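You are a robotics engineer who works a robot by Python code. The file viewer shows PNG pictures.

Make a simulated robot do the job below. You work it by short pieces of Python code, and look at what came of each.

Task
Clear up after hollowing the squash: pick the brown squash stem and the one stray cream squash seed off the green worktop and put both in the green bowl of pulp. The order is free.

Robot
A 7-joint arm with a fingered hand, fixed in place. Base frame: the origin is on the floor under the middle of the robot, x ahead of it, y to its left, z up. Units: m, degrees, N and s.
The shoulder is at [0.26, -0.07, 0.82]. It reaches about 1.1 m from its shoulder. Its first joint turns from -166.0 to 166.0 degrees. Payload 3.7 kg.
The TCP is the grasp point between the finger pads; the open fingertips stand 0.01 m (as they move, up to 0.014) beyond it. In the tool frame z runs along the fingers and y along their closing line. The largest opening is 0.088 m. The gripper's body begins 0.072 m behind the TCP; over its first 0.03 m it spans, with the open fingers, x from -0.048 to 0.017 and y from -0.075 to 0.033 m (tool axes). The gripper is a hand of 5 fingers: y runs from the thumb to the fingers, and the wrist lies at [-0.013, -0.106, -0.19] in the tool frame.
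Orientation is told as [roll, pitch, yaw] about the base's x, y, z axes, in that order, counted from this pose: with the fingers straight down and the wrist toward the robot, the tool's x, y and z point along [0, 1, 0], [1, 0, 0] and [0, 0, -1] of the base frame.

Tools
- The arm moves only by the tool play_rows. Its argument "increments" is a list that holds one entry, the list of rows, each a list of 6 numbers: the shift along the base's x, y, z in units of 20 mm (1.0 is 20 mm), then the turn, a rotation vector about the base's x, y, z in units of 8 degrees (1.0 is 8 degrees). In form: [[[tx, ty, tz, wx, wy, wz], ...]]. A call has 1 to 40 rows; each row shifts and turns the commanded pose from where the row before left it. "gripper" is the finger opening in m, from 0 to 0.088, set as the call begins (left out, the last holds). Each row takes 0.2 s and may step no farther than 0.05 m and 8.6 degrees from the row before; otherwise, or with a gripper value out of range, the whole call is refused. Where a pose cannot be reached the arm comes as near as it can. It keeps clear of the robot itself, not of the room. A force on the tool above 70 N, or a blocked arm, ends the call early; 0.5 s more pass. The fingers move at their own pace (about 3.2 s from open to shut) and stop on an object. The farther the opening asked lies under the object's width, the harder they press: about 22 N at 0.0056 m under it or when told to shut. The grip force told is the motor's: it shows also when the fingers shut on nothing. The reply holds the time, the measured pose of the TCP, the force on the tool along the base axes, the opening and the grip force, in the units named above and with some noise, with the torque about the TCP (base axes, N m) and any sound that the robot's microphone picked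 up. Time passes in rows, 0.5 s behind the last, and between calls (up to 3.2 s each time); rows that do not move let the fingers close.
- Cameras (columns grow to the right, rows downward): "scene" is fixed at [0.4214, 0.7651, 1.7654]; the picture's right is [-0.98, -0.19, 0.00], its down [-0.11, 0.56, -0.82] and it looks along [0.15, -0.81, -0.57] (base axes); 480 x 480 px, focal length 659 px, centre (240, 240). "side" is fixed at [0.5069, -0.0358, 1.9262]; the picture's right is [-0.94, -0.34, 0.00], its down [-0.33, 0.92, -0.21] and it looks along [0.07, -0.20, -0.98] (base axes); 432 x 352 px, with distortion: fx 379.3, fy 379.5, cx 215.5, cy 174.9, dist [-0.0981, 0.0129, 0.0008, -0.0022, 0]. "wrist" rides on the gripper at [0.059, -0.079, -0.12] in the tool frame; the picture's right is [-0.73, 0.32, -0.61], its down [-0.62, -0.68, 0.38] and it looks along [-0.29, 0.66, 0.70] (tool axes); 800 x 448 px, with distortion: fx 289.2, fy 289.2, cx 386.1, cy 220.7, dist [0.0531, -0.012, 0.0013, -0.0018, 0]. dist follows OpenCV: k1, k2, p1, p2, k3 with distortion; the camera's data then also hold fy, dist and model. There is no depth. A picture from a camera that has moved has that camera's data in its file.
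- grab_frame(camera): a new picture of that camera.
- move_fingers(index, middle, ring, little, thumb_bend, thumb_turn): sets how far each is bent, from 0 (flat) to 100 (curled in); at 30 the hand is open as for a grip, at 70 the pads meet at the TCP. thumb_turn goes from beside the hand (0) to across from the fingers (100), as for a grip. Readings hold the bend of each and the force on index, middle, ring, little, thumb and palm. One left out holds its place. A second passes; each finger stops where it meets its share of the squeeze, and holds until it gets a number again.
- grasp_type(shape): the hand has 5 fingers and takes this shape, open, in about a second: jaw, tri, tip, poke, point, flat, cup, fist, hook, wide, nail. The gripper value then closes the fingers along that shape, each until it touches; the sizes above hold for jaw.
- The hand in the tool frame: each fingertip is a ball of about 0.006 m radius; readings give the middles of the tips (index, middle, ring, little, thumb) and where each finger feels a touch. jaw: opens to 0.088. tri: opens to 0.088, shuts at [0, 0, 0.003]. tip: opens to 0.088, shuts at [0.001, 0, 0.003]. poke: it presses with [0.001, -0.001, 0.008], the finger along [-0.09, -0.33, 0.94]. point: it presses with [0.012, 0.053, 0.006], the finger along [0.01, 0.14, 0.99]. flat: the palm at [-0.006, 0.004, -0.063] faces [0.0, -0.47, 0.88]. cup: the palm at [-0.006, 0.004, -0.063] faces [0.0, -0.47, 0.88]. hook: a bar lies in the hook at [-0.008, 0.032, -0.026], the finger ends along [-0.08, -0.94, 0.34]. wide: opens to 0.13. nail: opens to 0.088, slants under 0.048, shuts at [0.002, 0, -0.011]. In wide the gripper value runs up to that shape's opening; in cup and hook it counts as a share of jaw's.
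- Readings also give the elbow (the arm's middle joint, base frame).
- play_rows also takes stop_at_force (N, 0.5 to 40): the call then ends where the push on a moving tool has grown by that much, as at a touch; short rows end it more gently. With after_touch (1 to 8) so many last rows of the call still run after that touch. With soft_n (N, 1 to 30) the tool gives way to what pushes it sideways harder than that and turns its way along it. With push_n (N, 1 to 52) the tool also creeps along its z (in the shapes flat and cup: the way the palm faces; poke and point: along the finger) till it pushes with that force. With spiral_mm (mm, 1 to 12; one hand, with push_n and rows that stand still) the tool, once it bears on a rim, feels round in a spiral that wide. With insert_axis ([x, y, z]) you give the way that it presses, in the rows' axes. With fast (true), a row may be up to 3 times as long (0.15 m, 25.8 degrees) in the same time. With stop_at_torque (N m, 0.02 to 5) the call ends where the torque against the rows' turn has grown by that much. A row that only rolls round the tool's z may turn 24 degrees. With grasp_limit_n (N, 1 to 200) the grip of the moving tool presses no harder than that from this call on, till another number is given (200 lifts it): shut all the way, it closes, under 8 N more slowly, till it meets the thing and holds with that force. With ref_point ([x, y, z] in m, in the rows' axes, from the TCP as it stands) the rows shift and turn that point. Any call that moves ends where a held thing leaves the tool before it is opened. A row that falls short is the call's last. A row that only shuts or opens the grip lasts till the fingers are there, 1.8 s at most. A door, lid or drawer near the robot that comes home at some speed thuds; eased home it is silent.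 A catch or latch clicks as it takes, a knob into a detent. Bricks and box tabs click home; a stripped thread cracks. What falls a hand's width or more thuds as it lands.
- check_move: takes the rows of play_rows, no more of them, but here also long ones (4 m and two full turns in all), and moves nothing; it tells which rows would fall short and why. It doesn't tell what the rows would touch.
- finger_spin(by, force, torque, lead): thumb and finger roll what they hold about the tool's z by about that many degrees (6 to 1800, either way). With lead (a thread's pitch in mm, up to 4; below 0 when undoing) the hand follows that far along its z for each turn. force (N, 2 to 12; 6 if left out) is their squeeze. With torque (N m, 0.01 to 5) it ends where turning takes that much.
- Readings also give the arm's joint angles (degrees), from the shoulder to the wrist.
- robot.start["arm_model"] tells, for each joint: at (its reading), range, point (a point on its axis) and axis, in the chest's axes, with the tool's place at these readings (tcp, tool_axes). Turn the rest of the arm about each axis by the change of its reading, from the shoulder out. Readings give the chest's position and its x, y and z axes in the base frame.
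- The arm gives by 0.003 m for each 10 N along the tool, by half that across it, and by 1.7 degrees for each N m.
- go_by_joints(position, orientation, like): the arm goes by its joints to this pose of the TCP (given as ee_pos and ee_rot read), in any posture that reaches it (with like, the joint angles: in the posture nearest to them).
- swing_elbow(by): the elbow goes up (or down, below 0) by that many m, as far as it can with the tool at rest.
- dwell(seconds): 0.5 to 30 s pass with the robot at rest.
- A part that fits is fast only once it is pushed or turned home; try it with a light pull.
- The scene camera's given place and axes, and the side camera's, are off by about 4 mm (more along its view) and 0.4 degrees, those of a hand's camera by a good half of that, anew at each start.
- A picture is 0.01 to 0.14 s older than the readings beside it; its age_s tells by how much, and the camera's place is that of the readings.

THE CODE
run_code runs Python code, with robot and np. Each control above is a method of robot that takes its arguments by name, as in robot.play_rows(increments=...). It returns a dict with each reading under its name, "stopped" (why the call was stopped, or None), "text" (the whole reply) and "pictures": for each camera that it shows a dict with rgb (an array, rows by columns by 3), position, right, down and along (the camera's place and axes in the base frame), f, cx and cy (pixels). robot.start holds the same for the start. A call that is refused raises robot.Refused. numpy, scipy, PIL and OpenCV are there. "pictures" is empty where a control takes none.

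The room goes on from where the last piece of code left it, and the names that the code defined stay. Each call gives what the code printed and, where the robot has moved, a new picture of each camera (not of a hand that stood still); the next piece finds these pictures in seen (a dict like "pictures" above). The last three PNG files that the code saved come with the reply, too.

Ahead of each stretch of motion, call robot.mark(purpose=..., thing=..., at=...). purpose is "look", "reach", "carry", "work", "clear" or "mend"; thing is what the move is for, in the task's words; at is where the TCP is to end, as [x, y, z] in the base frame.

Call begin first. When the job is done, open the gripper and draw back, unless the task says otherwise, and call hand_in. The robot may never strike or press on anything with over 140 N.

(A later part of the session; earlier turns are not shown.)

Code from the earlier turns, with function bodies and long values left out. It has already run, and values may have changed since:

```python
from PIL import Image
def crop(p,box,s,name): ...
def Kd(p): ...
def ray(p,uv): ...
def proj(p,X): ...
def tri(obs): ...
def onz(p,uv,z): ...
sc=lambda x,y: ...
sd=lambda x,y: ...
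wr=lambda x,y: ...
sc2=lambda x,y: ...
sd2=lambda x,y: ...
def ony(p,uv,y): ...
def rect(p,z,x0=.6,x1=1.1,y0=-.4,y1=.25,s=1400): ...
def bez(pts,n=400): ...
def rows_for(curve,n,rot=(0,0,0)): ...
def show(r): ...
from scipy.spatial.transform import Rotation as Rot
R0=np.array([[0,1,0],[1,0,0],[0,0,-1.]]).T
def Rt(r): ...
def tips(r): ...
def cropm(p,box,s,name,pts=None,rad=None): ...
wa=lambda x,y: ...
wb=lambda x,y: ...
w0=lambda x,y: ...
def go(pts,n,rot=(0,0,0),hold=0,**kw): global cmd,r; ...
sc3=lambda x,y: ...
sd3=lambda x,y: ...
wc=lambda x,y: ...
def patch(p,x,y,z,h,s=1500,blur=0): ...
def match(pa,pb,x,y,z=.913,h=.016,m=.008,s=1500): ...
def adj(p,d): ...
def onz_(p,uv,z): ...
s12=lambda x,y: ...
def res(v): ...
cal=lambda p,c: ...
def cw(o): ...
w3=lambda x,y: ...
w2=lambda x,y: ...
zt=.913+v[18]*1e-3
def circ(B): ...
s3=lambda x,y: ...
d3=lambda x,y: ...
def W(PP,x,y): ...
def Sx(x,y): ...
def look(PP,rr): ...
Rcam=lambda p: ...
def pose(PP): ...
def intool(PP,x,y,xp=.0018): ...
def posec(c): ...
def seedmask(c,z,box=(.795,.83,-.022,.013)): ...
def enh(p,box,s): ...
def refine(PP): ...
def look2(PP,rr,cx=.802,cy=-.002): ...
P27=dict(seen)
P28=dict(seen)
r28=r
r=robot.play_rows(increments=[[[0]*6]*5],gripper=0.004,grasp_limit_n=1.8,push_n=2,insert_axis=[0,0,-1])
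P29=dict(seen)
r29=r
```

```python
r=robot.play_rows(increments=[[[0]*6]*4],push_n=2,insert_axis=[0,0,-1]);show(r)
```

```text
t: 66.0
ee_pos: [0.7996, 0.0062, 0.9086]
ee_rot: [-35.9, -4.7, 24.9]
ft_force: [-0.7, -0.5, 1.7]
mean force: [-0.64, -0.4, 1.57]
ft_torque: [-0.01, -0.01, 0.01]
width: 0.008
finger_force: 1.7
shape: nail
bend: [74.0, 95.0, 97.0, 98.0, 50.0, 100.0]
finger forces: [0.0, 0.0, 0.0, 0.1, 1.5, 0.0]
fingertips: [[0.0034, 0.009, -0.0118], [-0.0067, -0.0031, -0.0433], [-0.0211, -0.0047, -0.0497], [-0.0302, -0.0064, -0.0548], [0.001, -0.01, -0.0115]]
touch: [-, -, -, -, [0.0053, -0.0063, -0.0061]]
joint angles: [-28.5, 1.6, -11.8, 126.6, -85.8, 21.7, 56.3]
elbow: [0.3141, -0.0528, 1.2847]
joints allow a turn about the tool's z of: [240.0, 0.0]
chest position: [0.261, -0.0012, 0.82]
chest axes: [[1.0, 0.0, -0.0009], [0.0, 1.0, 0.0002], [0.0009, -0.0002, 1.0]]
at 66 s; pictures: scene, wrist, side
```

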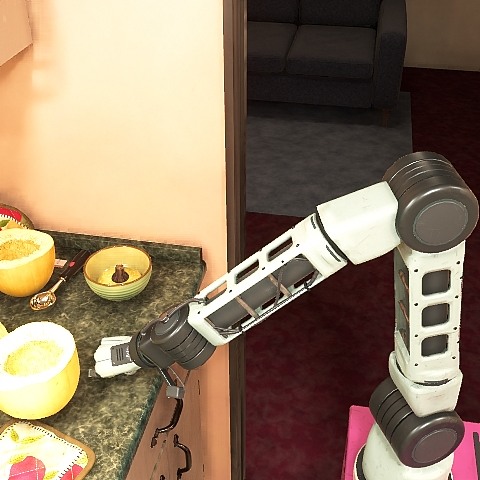

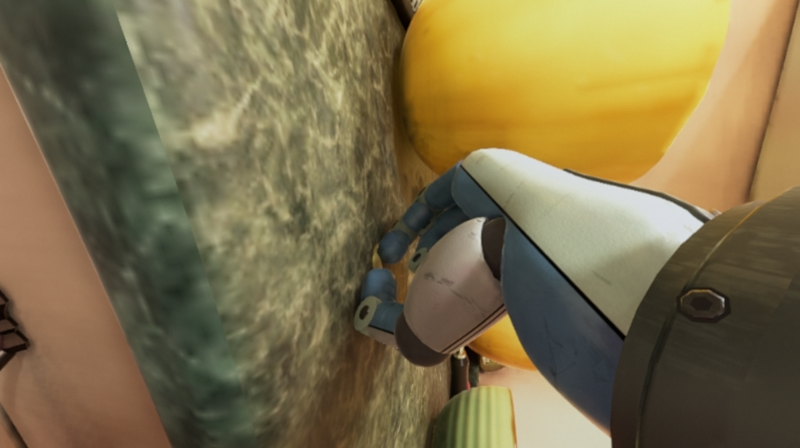

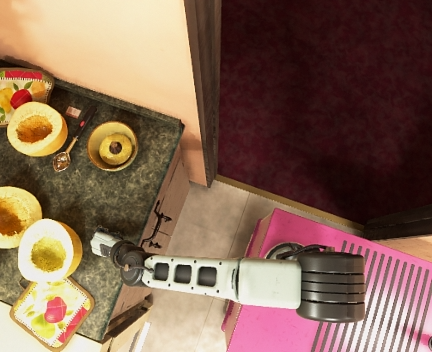

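```python
P30=dict(seen);r30=r;c30=look2(P30,r30,.8,.012)
Image.fromarray(np.hstack([enh(PP['wrist'],(355,228,410,290),11) for PP in (P28,P29,P30)])).save('b.png')
```

```text
pnp 124 0.15 [0.7998 0.0062 0.9088] [0.7996, 0.0062, 0.9086]
nails [[0.8015 0.0169 0.9096]
 [0.7899 0.0096 0.9093]] mid [0.7957 0.0132 0.9094]
touch [0.7907 0.0106 0.9101]
at 66 s; pictures: a.png, c.png, b.png
```

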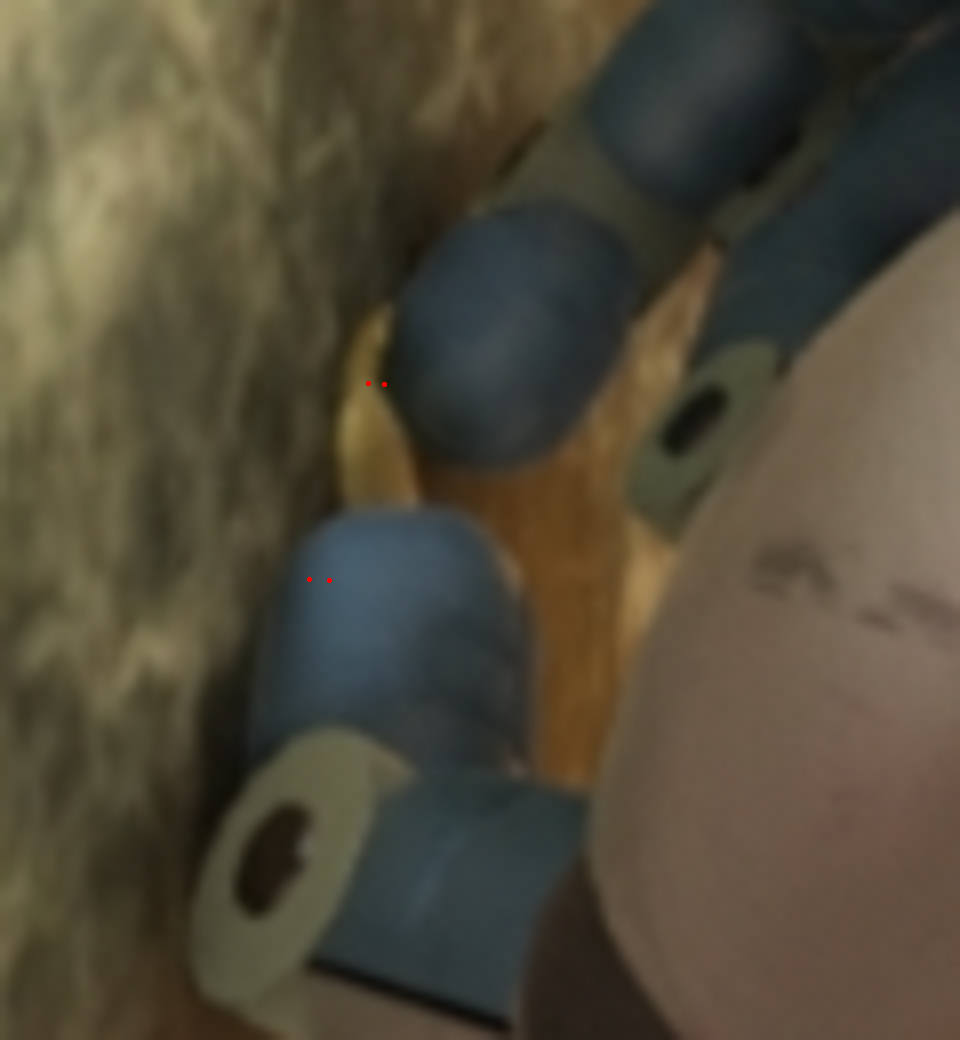

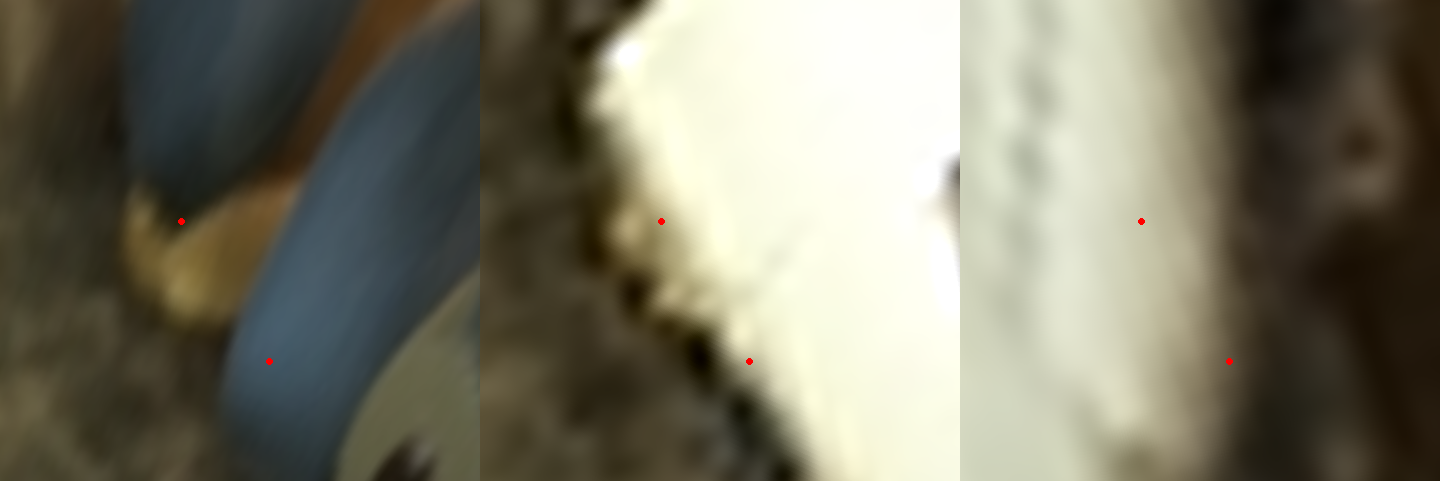

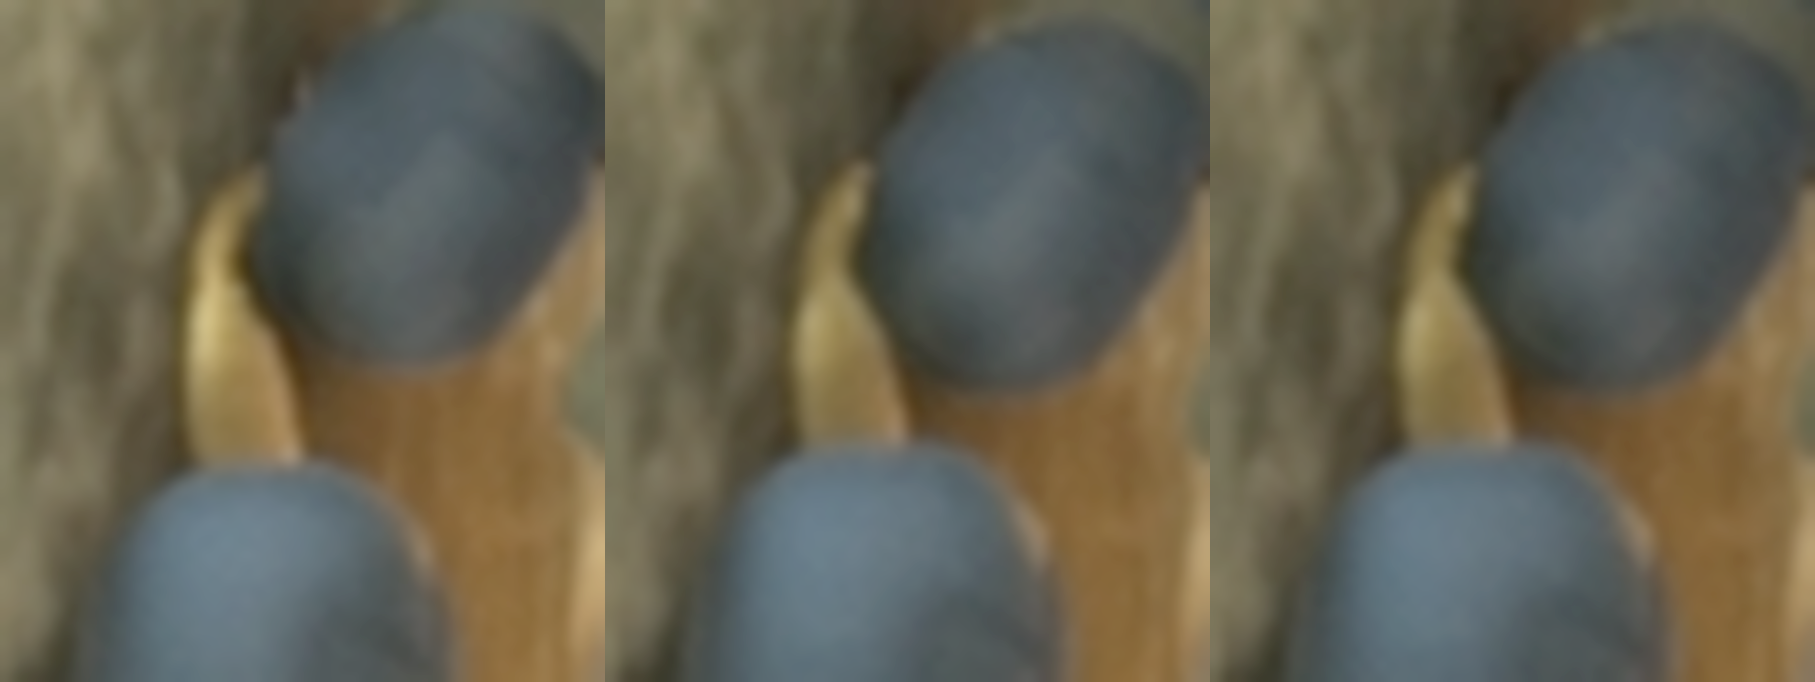

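```python
r=robot.play_rows(increments=[[[0]*6]*5],grasp_limit_n=3.5,push_n=2,insert_axis=[0,0,-1]);show(r)
```

```text
t: 67.2
ee_pos: [0.8001, 0.0064, 0.9086]
ee_rot: [-35.9, -4.8, 24.9]
ft_force: [-0.2, 0.7, 2.3]
mean force: [-0.25, 0.12, 1.97]
ft_torque: [0.04, -0.01, 0.01]
width: 0.0042
finger_force: 2.9
shape: nail
bend: [75.0, 97.0, 99.0, 100.0, 51.0, 100.0]
finger forces: [2.8, 0.0, 0.0, 0.0, 2.2, 0.0]
fingertips: [[0.0027, 0.0064, -0.0107], [-0.0069, -0.0035, -0.0446], [-0.0217, -0.0048, -0.0502], [-0.0304, -0.0061, -0.0555], [0.0006, -0.0073, -0.0118]]
touch: [[0.0061, 0.0044, -0.0047], -, -, -, [0.0021, -0.0035, -0.0063]]
joint angles: [-28.5, 1.7, -11.8, 126.6, -85.8, 21.7, 56.4]
elbow: [0.3119, -0.051, 1.2856]
joints allow a turn about the tool's z of: [240.0, 0.0]
chest position: [0.2609, -0.0011, 0.82]
chest axes: [[1.0, 0.0, -0.0009], [0.0, 1.0, 0.0001], [0.0009, -0.0001, 1.0]]
at 67 s; pictures: scene, wrist, side
```

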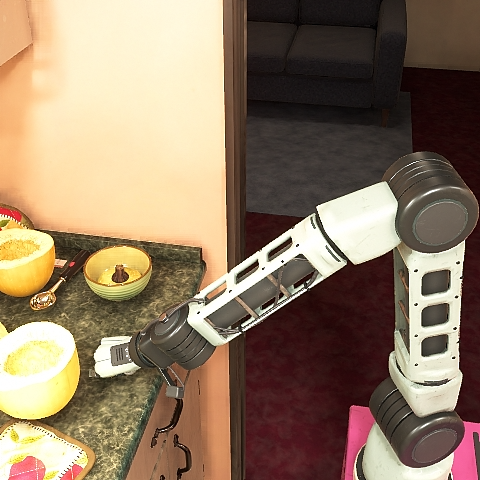

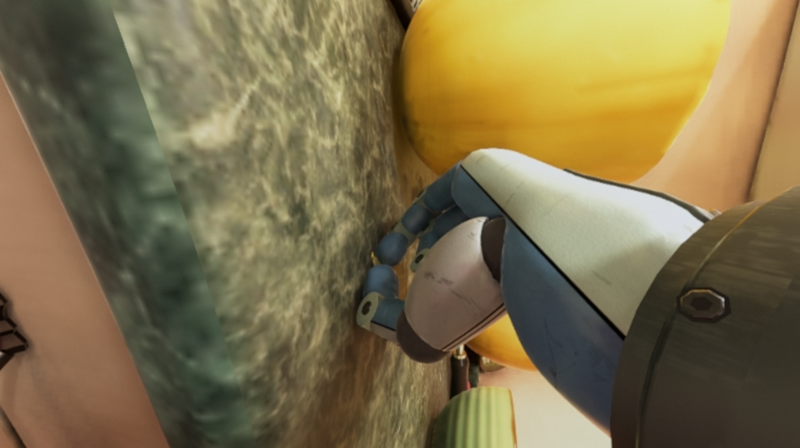

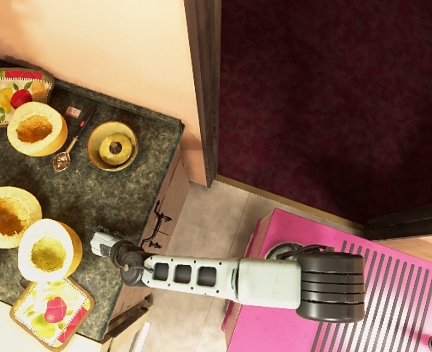

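```python
P31=dict(seen);r31=r;c31=look2(P31,r31,.8,.012)
Image.fromarray(np.hstack([enh(PP['wrist'],(355,228,410,290),11) for PP in (P28,P30,P31)])).save('b.png')
```

```text
pnp 131 0.15 [0.8002 0.0063 0.9088] [0.8001, 0.0064, 0.9086]
nails [[0.8001 0.0149 0.9089]
 [0.7928 0.0107 0.91  ]] mid [0.7964 0.0128 0.9095]
touch [0.8009 0.0152 0.9094]
touch [0.7945 0.0096 0.9124]
at 67 s; pictures: a.png, c.png, b.png
```

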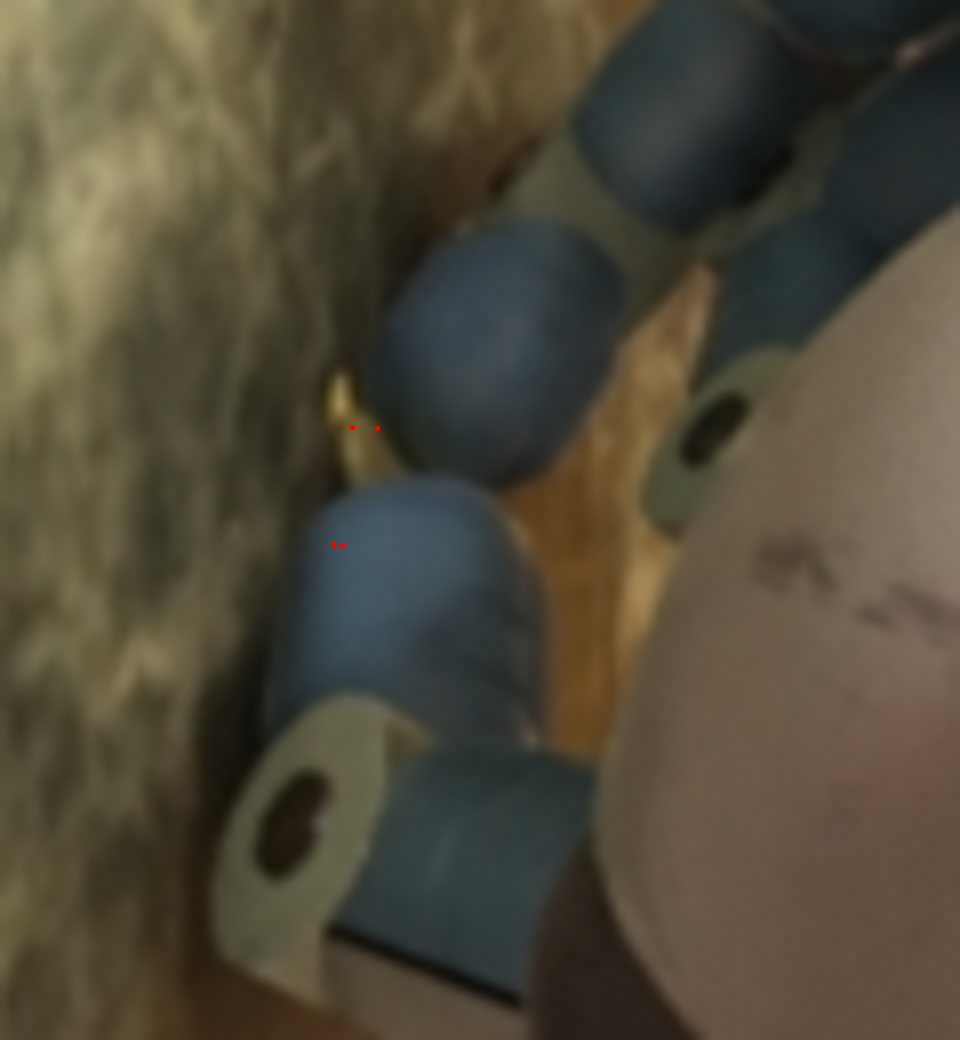

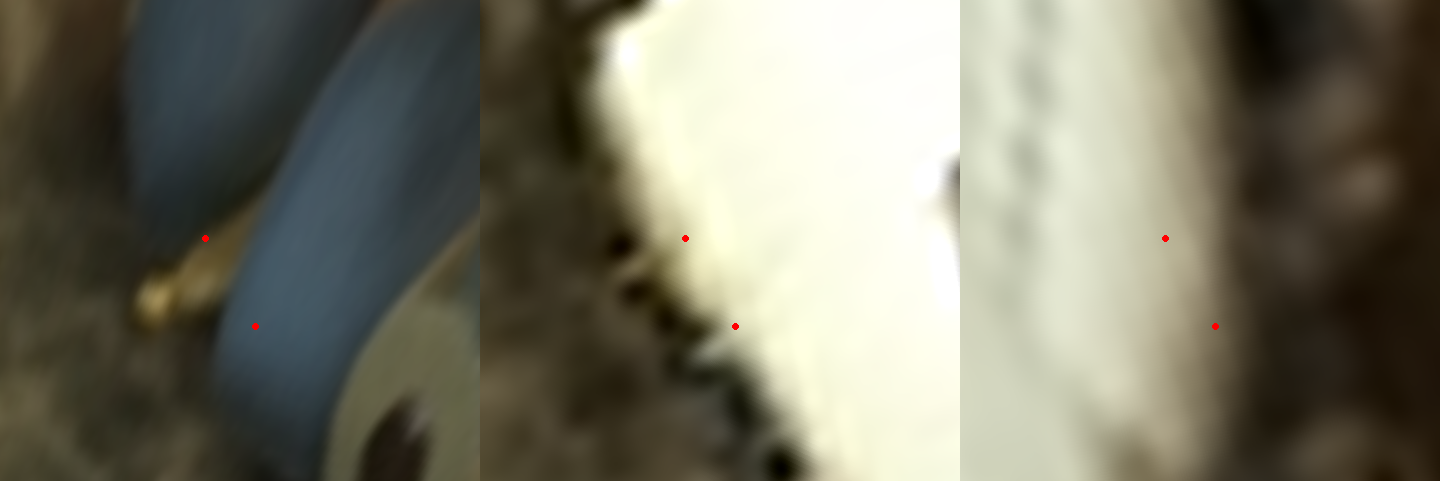

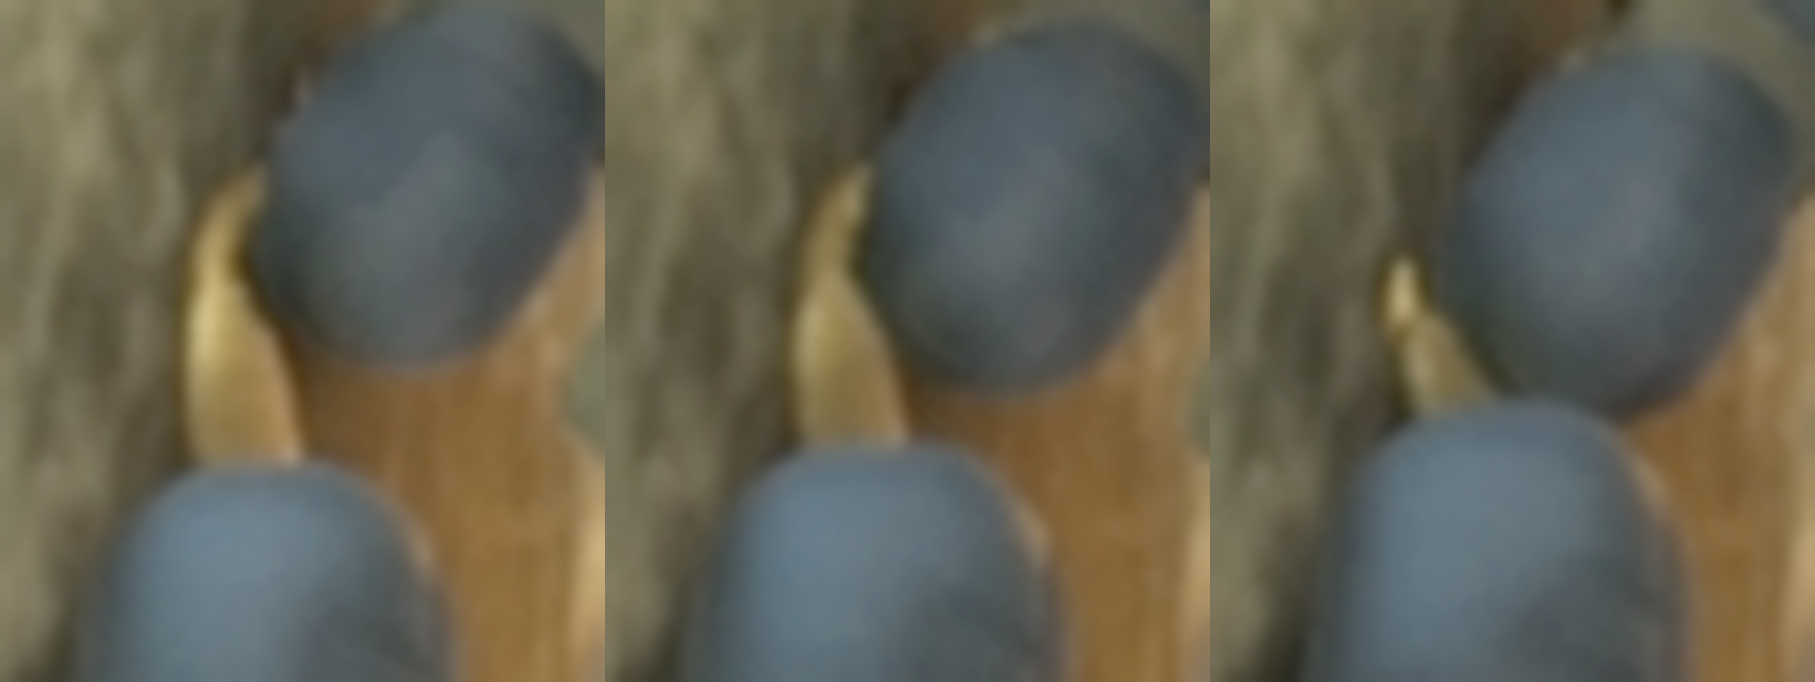

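```python
robot.mark(purpose="carry",thing="cream squash seed",at=[0.800,0.0064,0.9115])
r=robot.play_rows(increments=[[[0,0,0.025,0,0,0]]*5],gripper=0.0009,grasp_limit_n=2.0);show(r)
```

```text
t: 68.4
ee_pos: [0.7995, 0.0042, 0.9108]
ee_rot: [-35.9, -4.7, 24.9]
ft_force: [0.1, -0.1, 0.2]
ft_torque: [-0.04, 0.01, -0.04]
width: 0.0031
finger_force: 1.8
shape: nail
bend: [75.0, 96.0, 98.0, 99.0, 52.0, 100.0]
finger forces: [0.5, 0.0, 0.0, 0.0, 0.4, 0.1]
fingertips: [[0.0027, 0.0064, -0.0107], [-0.0061, -0.0021, -0.0432], [-0.021, -0.0056, -0.0502], [-0.0308, -0.0056, -0.0547], [0.0016, -0.0074, -0.0123]]
touch: [[0.0067, 0.0035, -0.0053], -, -, -, [0.0031, -0.0034, -0.0061]]
joint angles: [-28.4, 1.5, -11.8, 126.6, -85.4, 21.6, 55.8]
elbow: [0.3094, -0.0507, 1.2856]
joints allow a turn about the tool's z of: [150.0, 0.0]
chest position: [0.261, -0.0012, 0.82]
chest axes: [[1.0, 0.0, -0.001], [0.0, 1.0, 0.0002], [0.001, -0.0002, 1.0]]
at 68 s; pictures: scene, wrist, side
```

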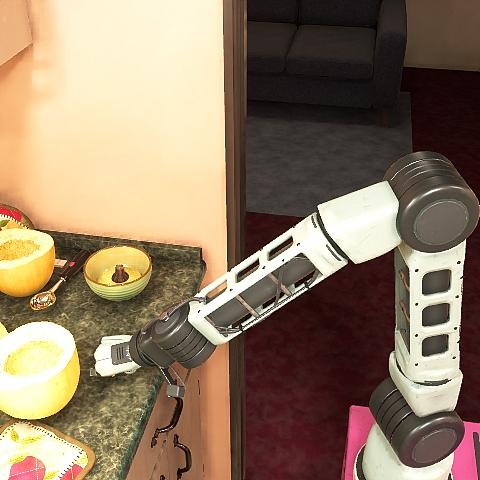

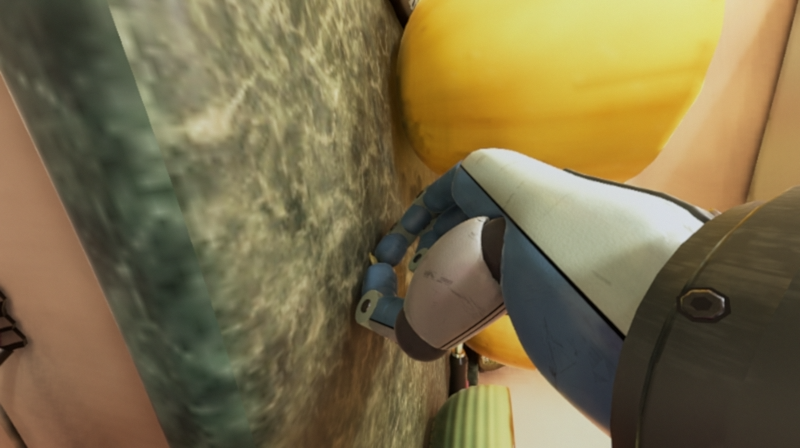

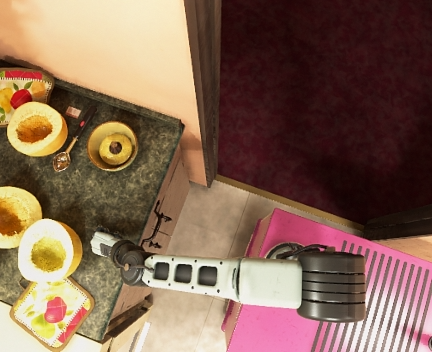

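```python
P32=dict(seen);r32=r;c32=look2(P32,r32,.8,.012)
Image.fromarray(np.hstack([enh(PP['wrist'],(355,228,410,290),11) for PP in (P30,P31,P32)])).save('b.png')
```

```text
pnp 133 0.15 [0.7996 0.0051 0.9103] [0.7995, 0.0042, 0.9108]
nails [[0.7995 0.0136 0.9104]
 [0.7916 0.0104 0.9114]] mid [0.7955 0.012  0.9109]
touch [0.7991 0.0143 0.911 ]
touch [0.7937 0.009  0.9132]
at 68 s; pictures: a.png, c.png, b.png
```

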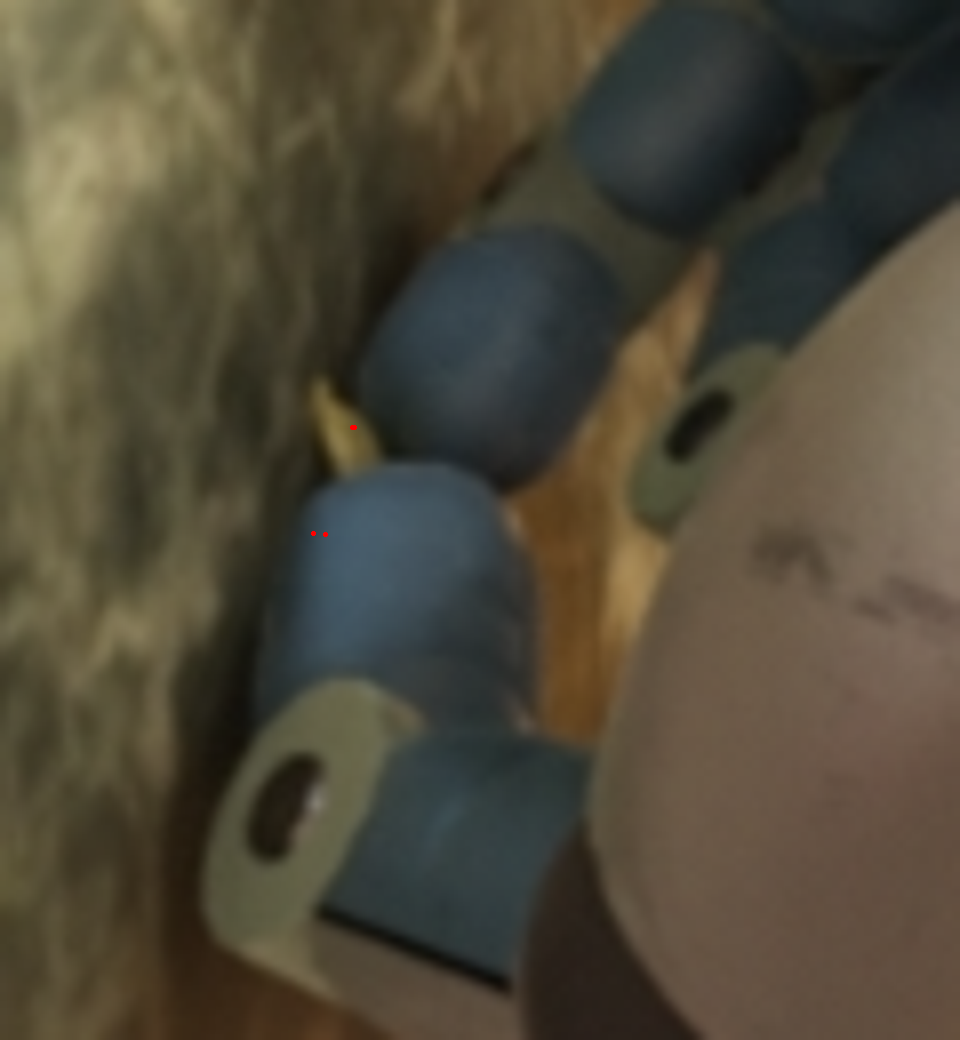

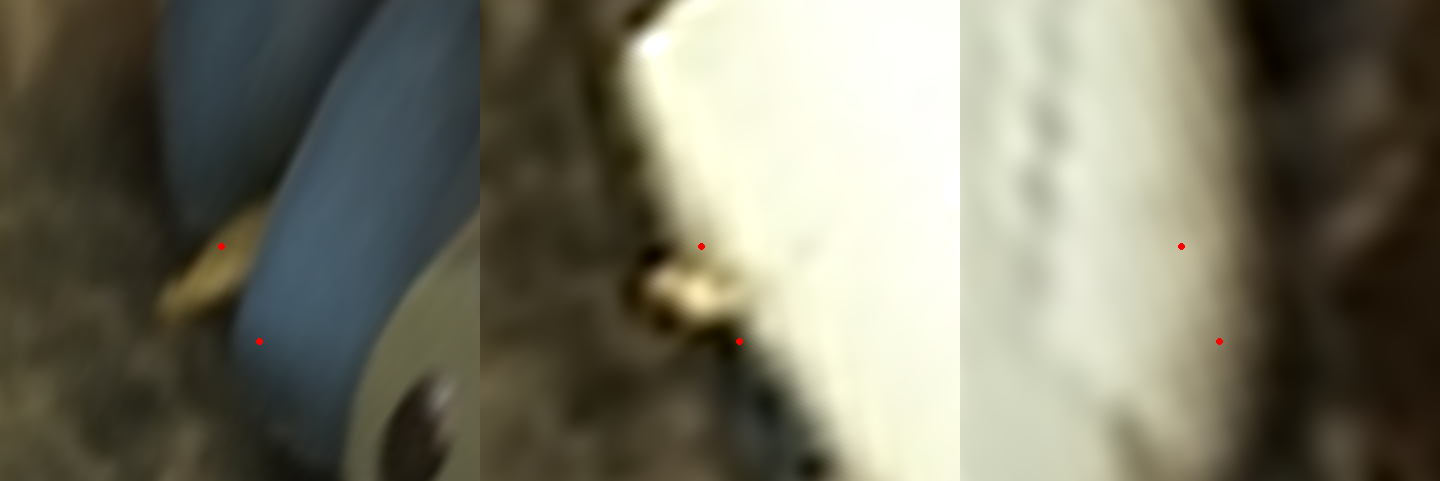

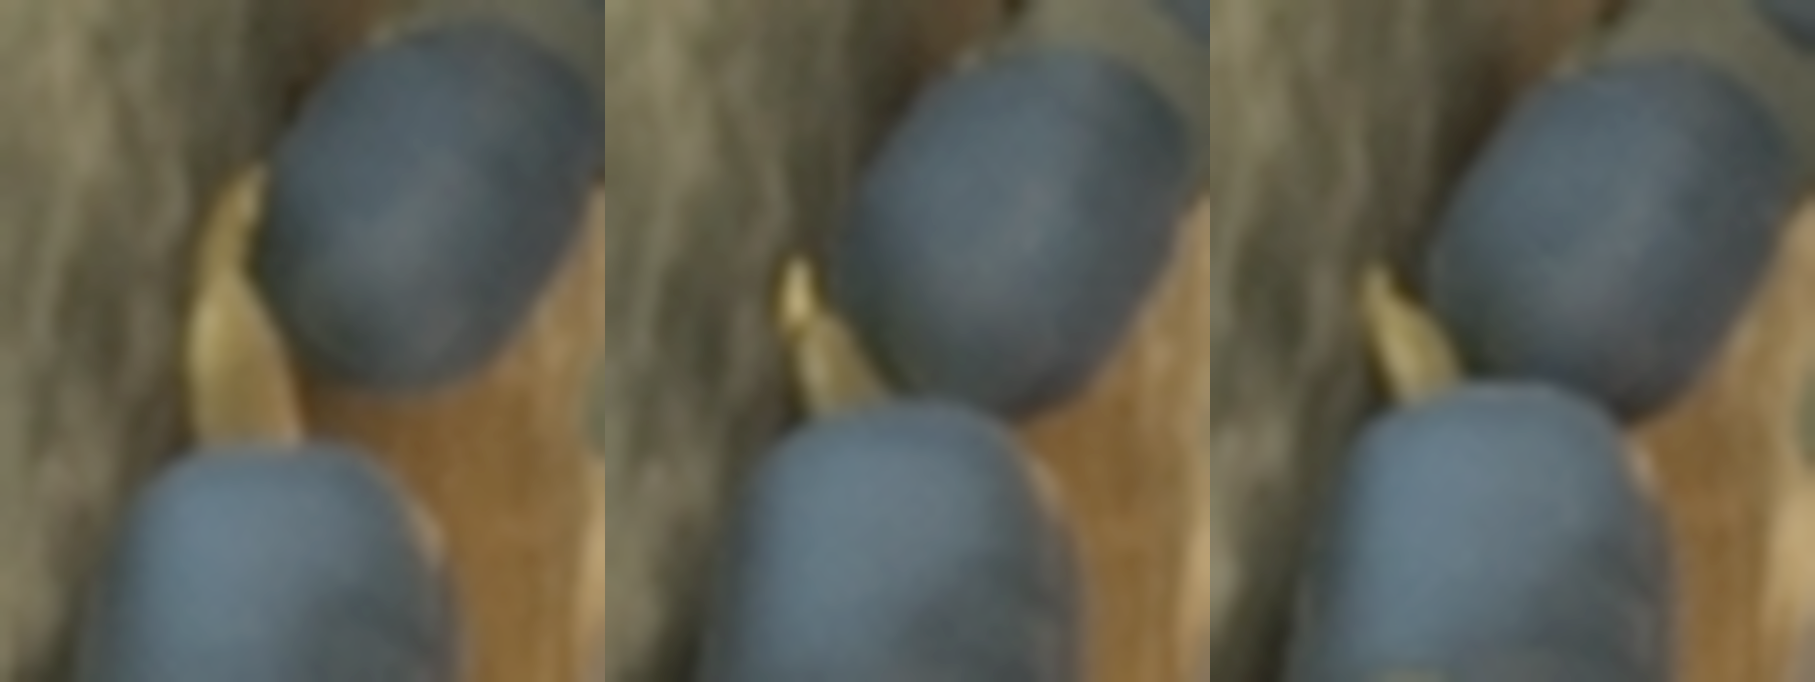

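```python
r=robot.play_rows(increments=[[[0,0,0.04,0,0,0]]*5]);show(r)
```

```text
t: 69.3
ee_pos: [0.7997, 0.0051, 0.9133]
ee_rot: [-35.9, -4.8, 24.9]
ft_force: [0.0, -0.3, 0.3]
ft_torque: [-0.01, -0.01, -0.01]
width: 0.0
finger_force: 2.0
shape: nail
bend: [75.0, 93.0, 96.0, 97.0, 57.0, 100.0]
finger forces: [0.0, 0.1, 0.1, 0.0, 0.0, 0.1]
fingertips: [[0.0046, 0.0044, -0.0094], [-0.0069, -0.004, -0.0395], [-0.0211, -0.0059, -0.0469], [-0.0309, -0.0063, -0.0518], [0.0026, -0.005, -0.0119]]
joint angles: [-28.4, 1.2, -11.7, 126.4, -84.4, 21.8, 54.7]
elbow: [0.3099, -0.0508, 1.2866]
joints allow a turn about the tool's z of: [150.0, 0.0]
chest position: [0.261, -0.0012, 0.82]
chest axes: [[1.0, 0.0, -0.001], [0.0, 1.0, 0.0002], [0.001, -0.0002, 1.0]]
stopped in row 4: the held thing left the tool; the commanded pose is now the measured one
at 69 s; pictures: scene, wrist, side
```

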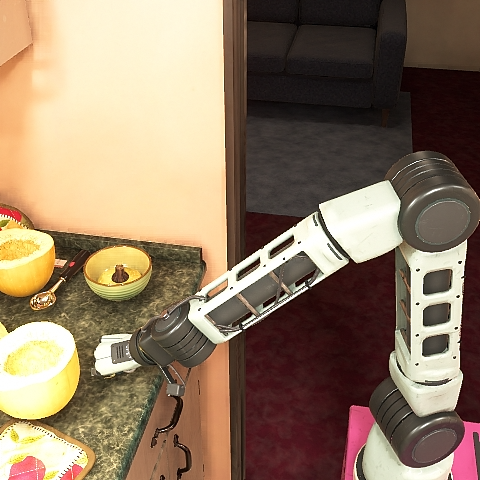

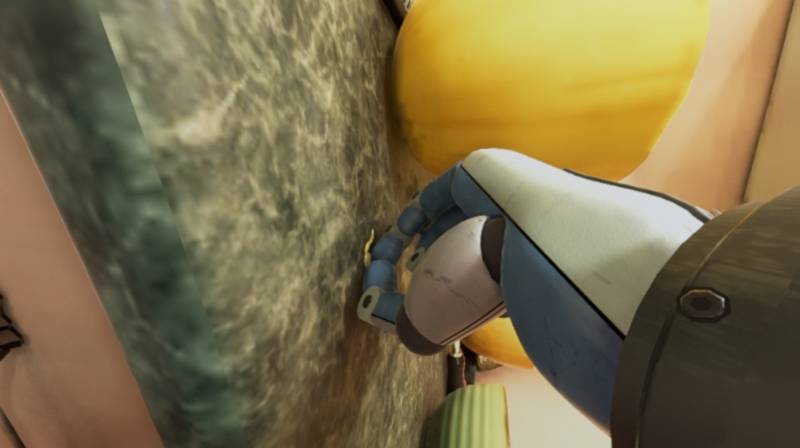

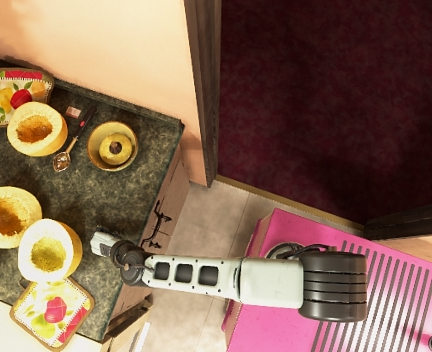

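```python
P33=dict(seen);r33=r;c33=look2(P33,r33,.8,.012)
Image.fromarray(np.hstack([enh(PP['wrist'],(355,228,410,290),11) for PP in (P31,P32,P33)])).save('b.png')
```

```text
pnp 148 0.13 [0.799  0.0053 0.9133] [0.7997, 0.0051, 0.9133]
nails [[0.797  0.0137 0.911 ]
 [0.7931 0.0122 0.9136]] mid [0.795  0.013  0.9123]
at 69 s; pictures: a.png, c.png, b.png
```

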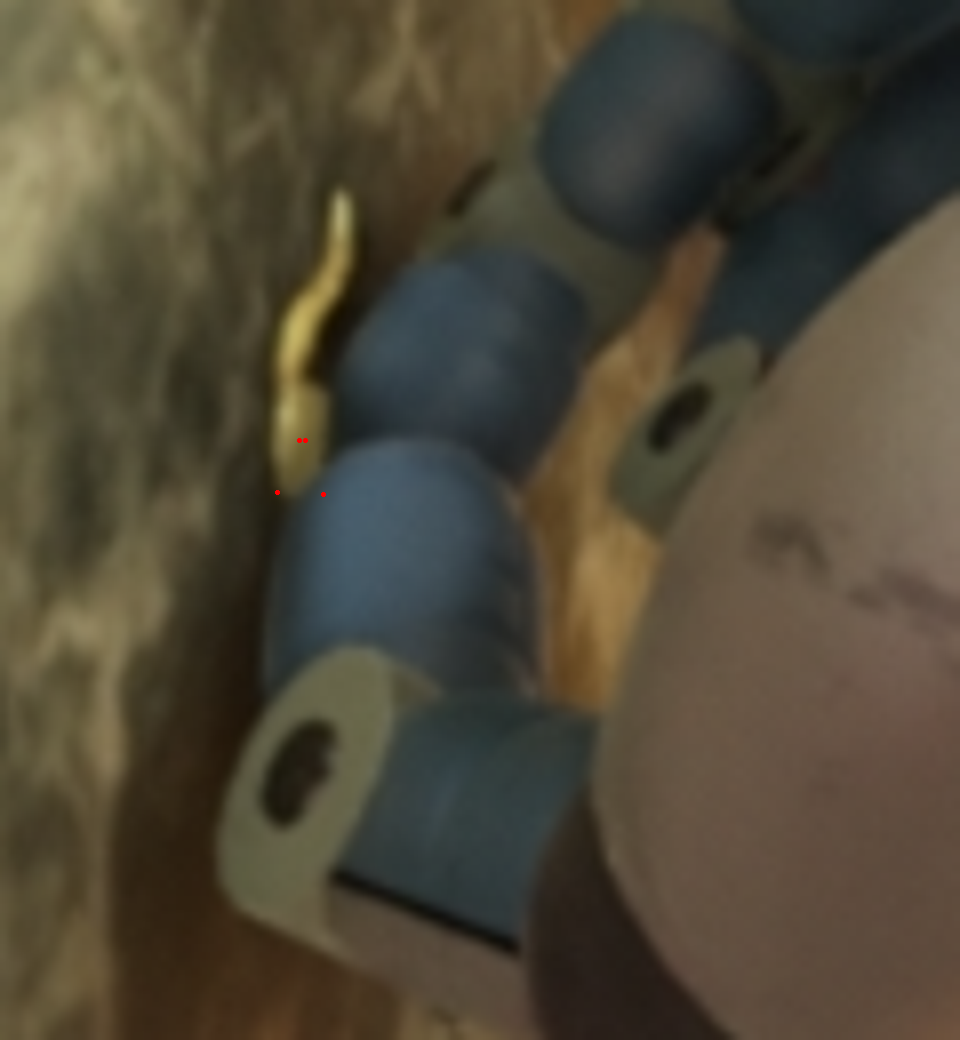

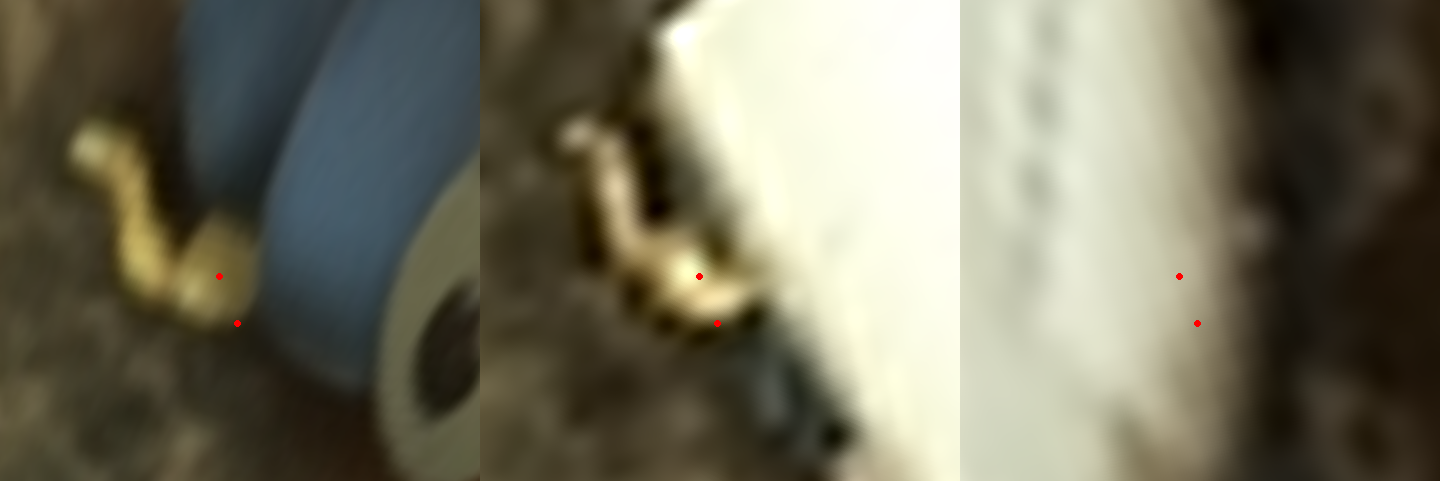

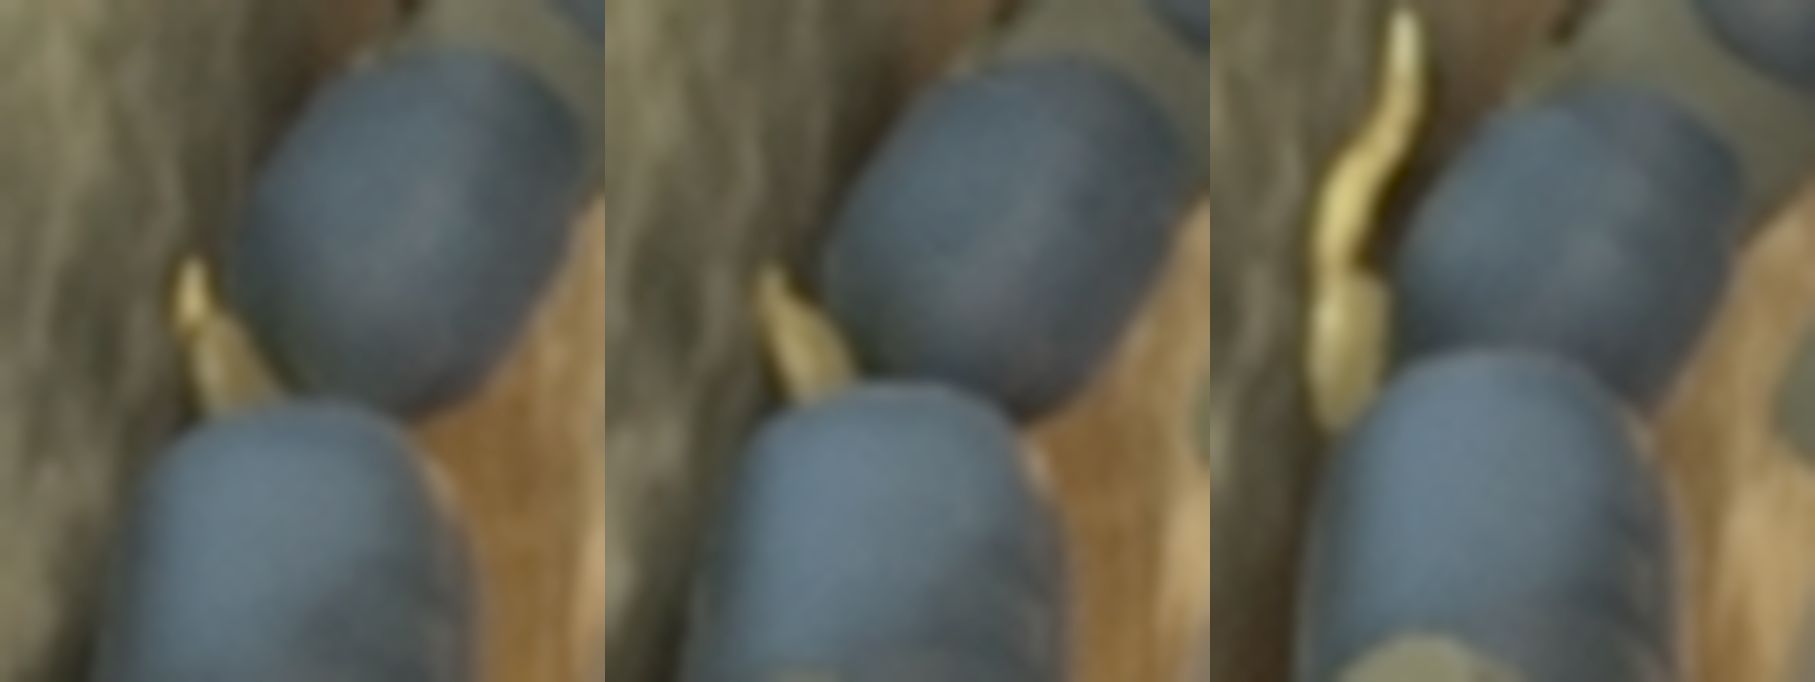

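```python
Rg9=Rot.from_euler('xyz',[-35,-3.2,37],degrees=True);R9=Rg9.as_matrix()@R0
pin=np.array([0.0063,0.0,-0.0046]);aim=np.array([0.7983,0.0118,zt+0.004])
tcp9=aim-R9@pin;print(tcp9)
robot.mark(purpose="mend",thing="cream squash seed",at=(tcp9-[0,0,.005]).round(4).tolist())
Rc=Rot.from_euler('xyz',r33['ee_rot'],degrees=True);rv=np.degrees((Rg9*Rc.inv()).as_rotvec())
cmd=np.array([0.7993,0.0052,0.9133])
go([cmd+[0,0,0.003],tcp9],5,rot=rv,gripper=0.009)
```

```text
[0.80300051 0.00557655 0.91345997]
t: 70.7
ee_pos: [0.8039, 0.0054, 0.9139]
ee_rot: [-35.0, -3.3, 37.0]
ft_force: [0.6, -0.2, -1.1]
ft_torque: [-0.01, 0.0, 0.04]
width: 0.0078
finger_force: 0.0
shape: nail
bend: [73.0, 93.0, 95.0, 96.0, 50.0, 100.0]
finger forces: [0.1, 0.1, 0.0, 0.0, 0.0, 0.0]
fingertips: [[0.0017, 0.0099, -0.01], [-0.0078, -0.0031, -0.0402], [-0.0204, -0.0055, -0.046], [-0.029, -0.0067, -0.0519], [0.003, -0.0106, -0.0127]]
joint angles: [-25.9, 0.4, -13.6, 126.6, -79.6, 8.7, 39.5]
elbow: [0.3036, -0.0576, 1.2884]
joints allow a turn about the tool's z of: [0.0, 0.0]
chest position: [0.261, -0.0012, 0.82]
chest axes: [[1.0, 0.0001, -0.001], [0.0, 1.0, 0.0002], [0.001, -0.0002, 1.0]]
at 71 s; pictures: scene, wrist, side
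```

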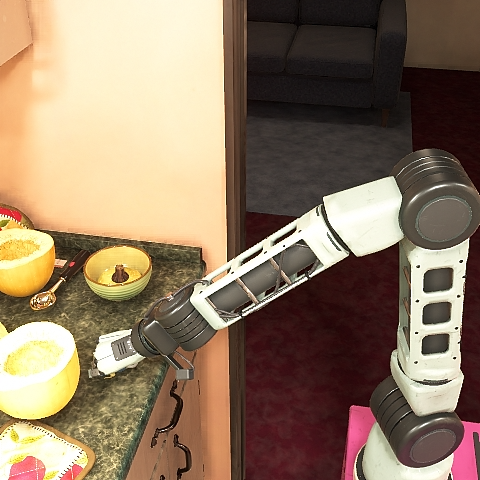

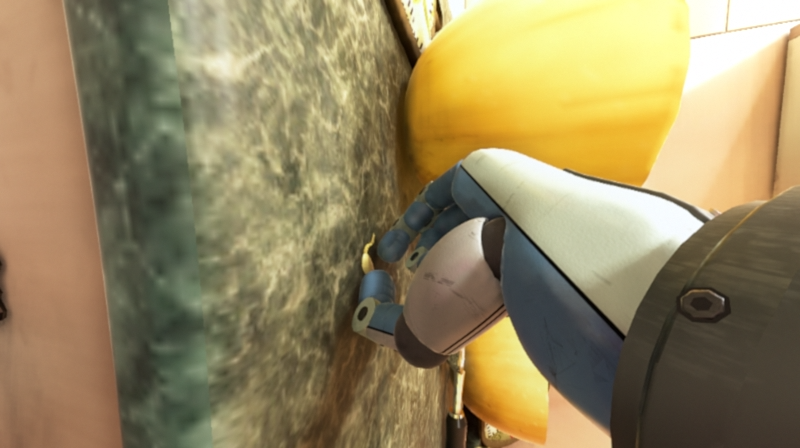

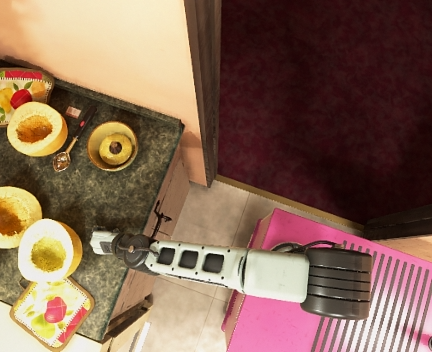

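```python
P34=dict(seen);r34=r;c34=look2(P34,r34,.8,.012)
```

```text
pnp 153 0.15 [0.8038 0.0056 0.913 ] [0.8039, 0.0054, 0.9139]
nails [[0.8055 0.015  0.9133]
 [0.7915 0.0083 0.9136]] mid [0.7985 0.0117 0.9135]
at 71 s; pictures: a.png, b.png, c.png
```

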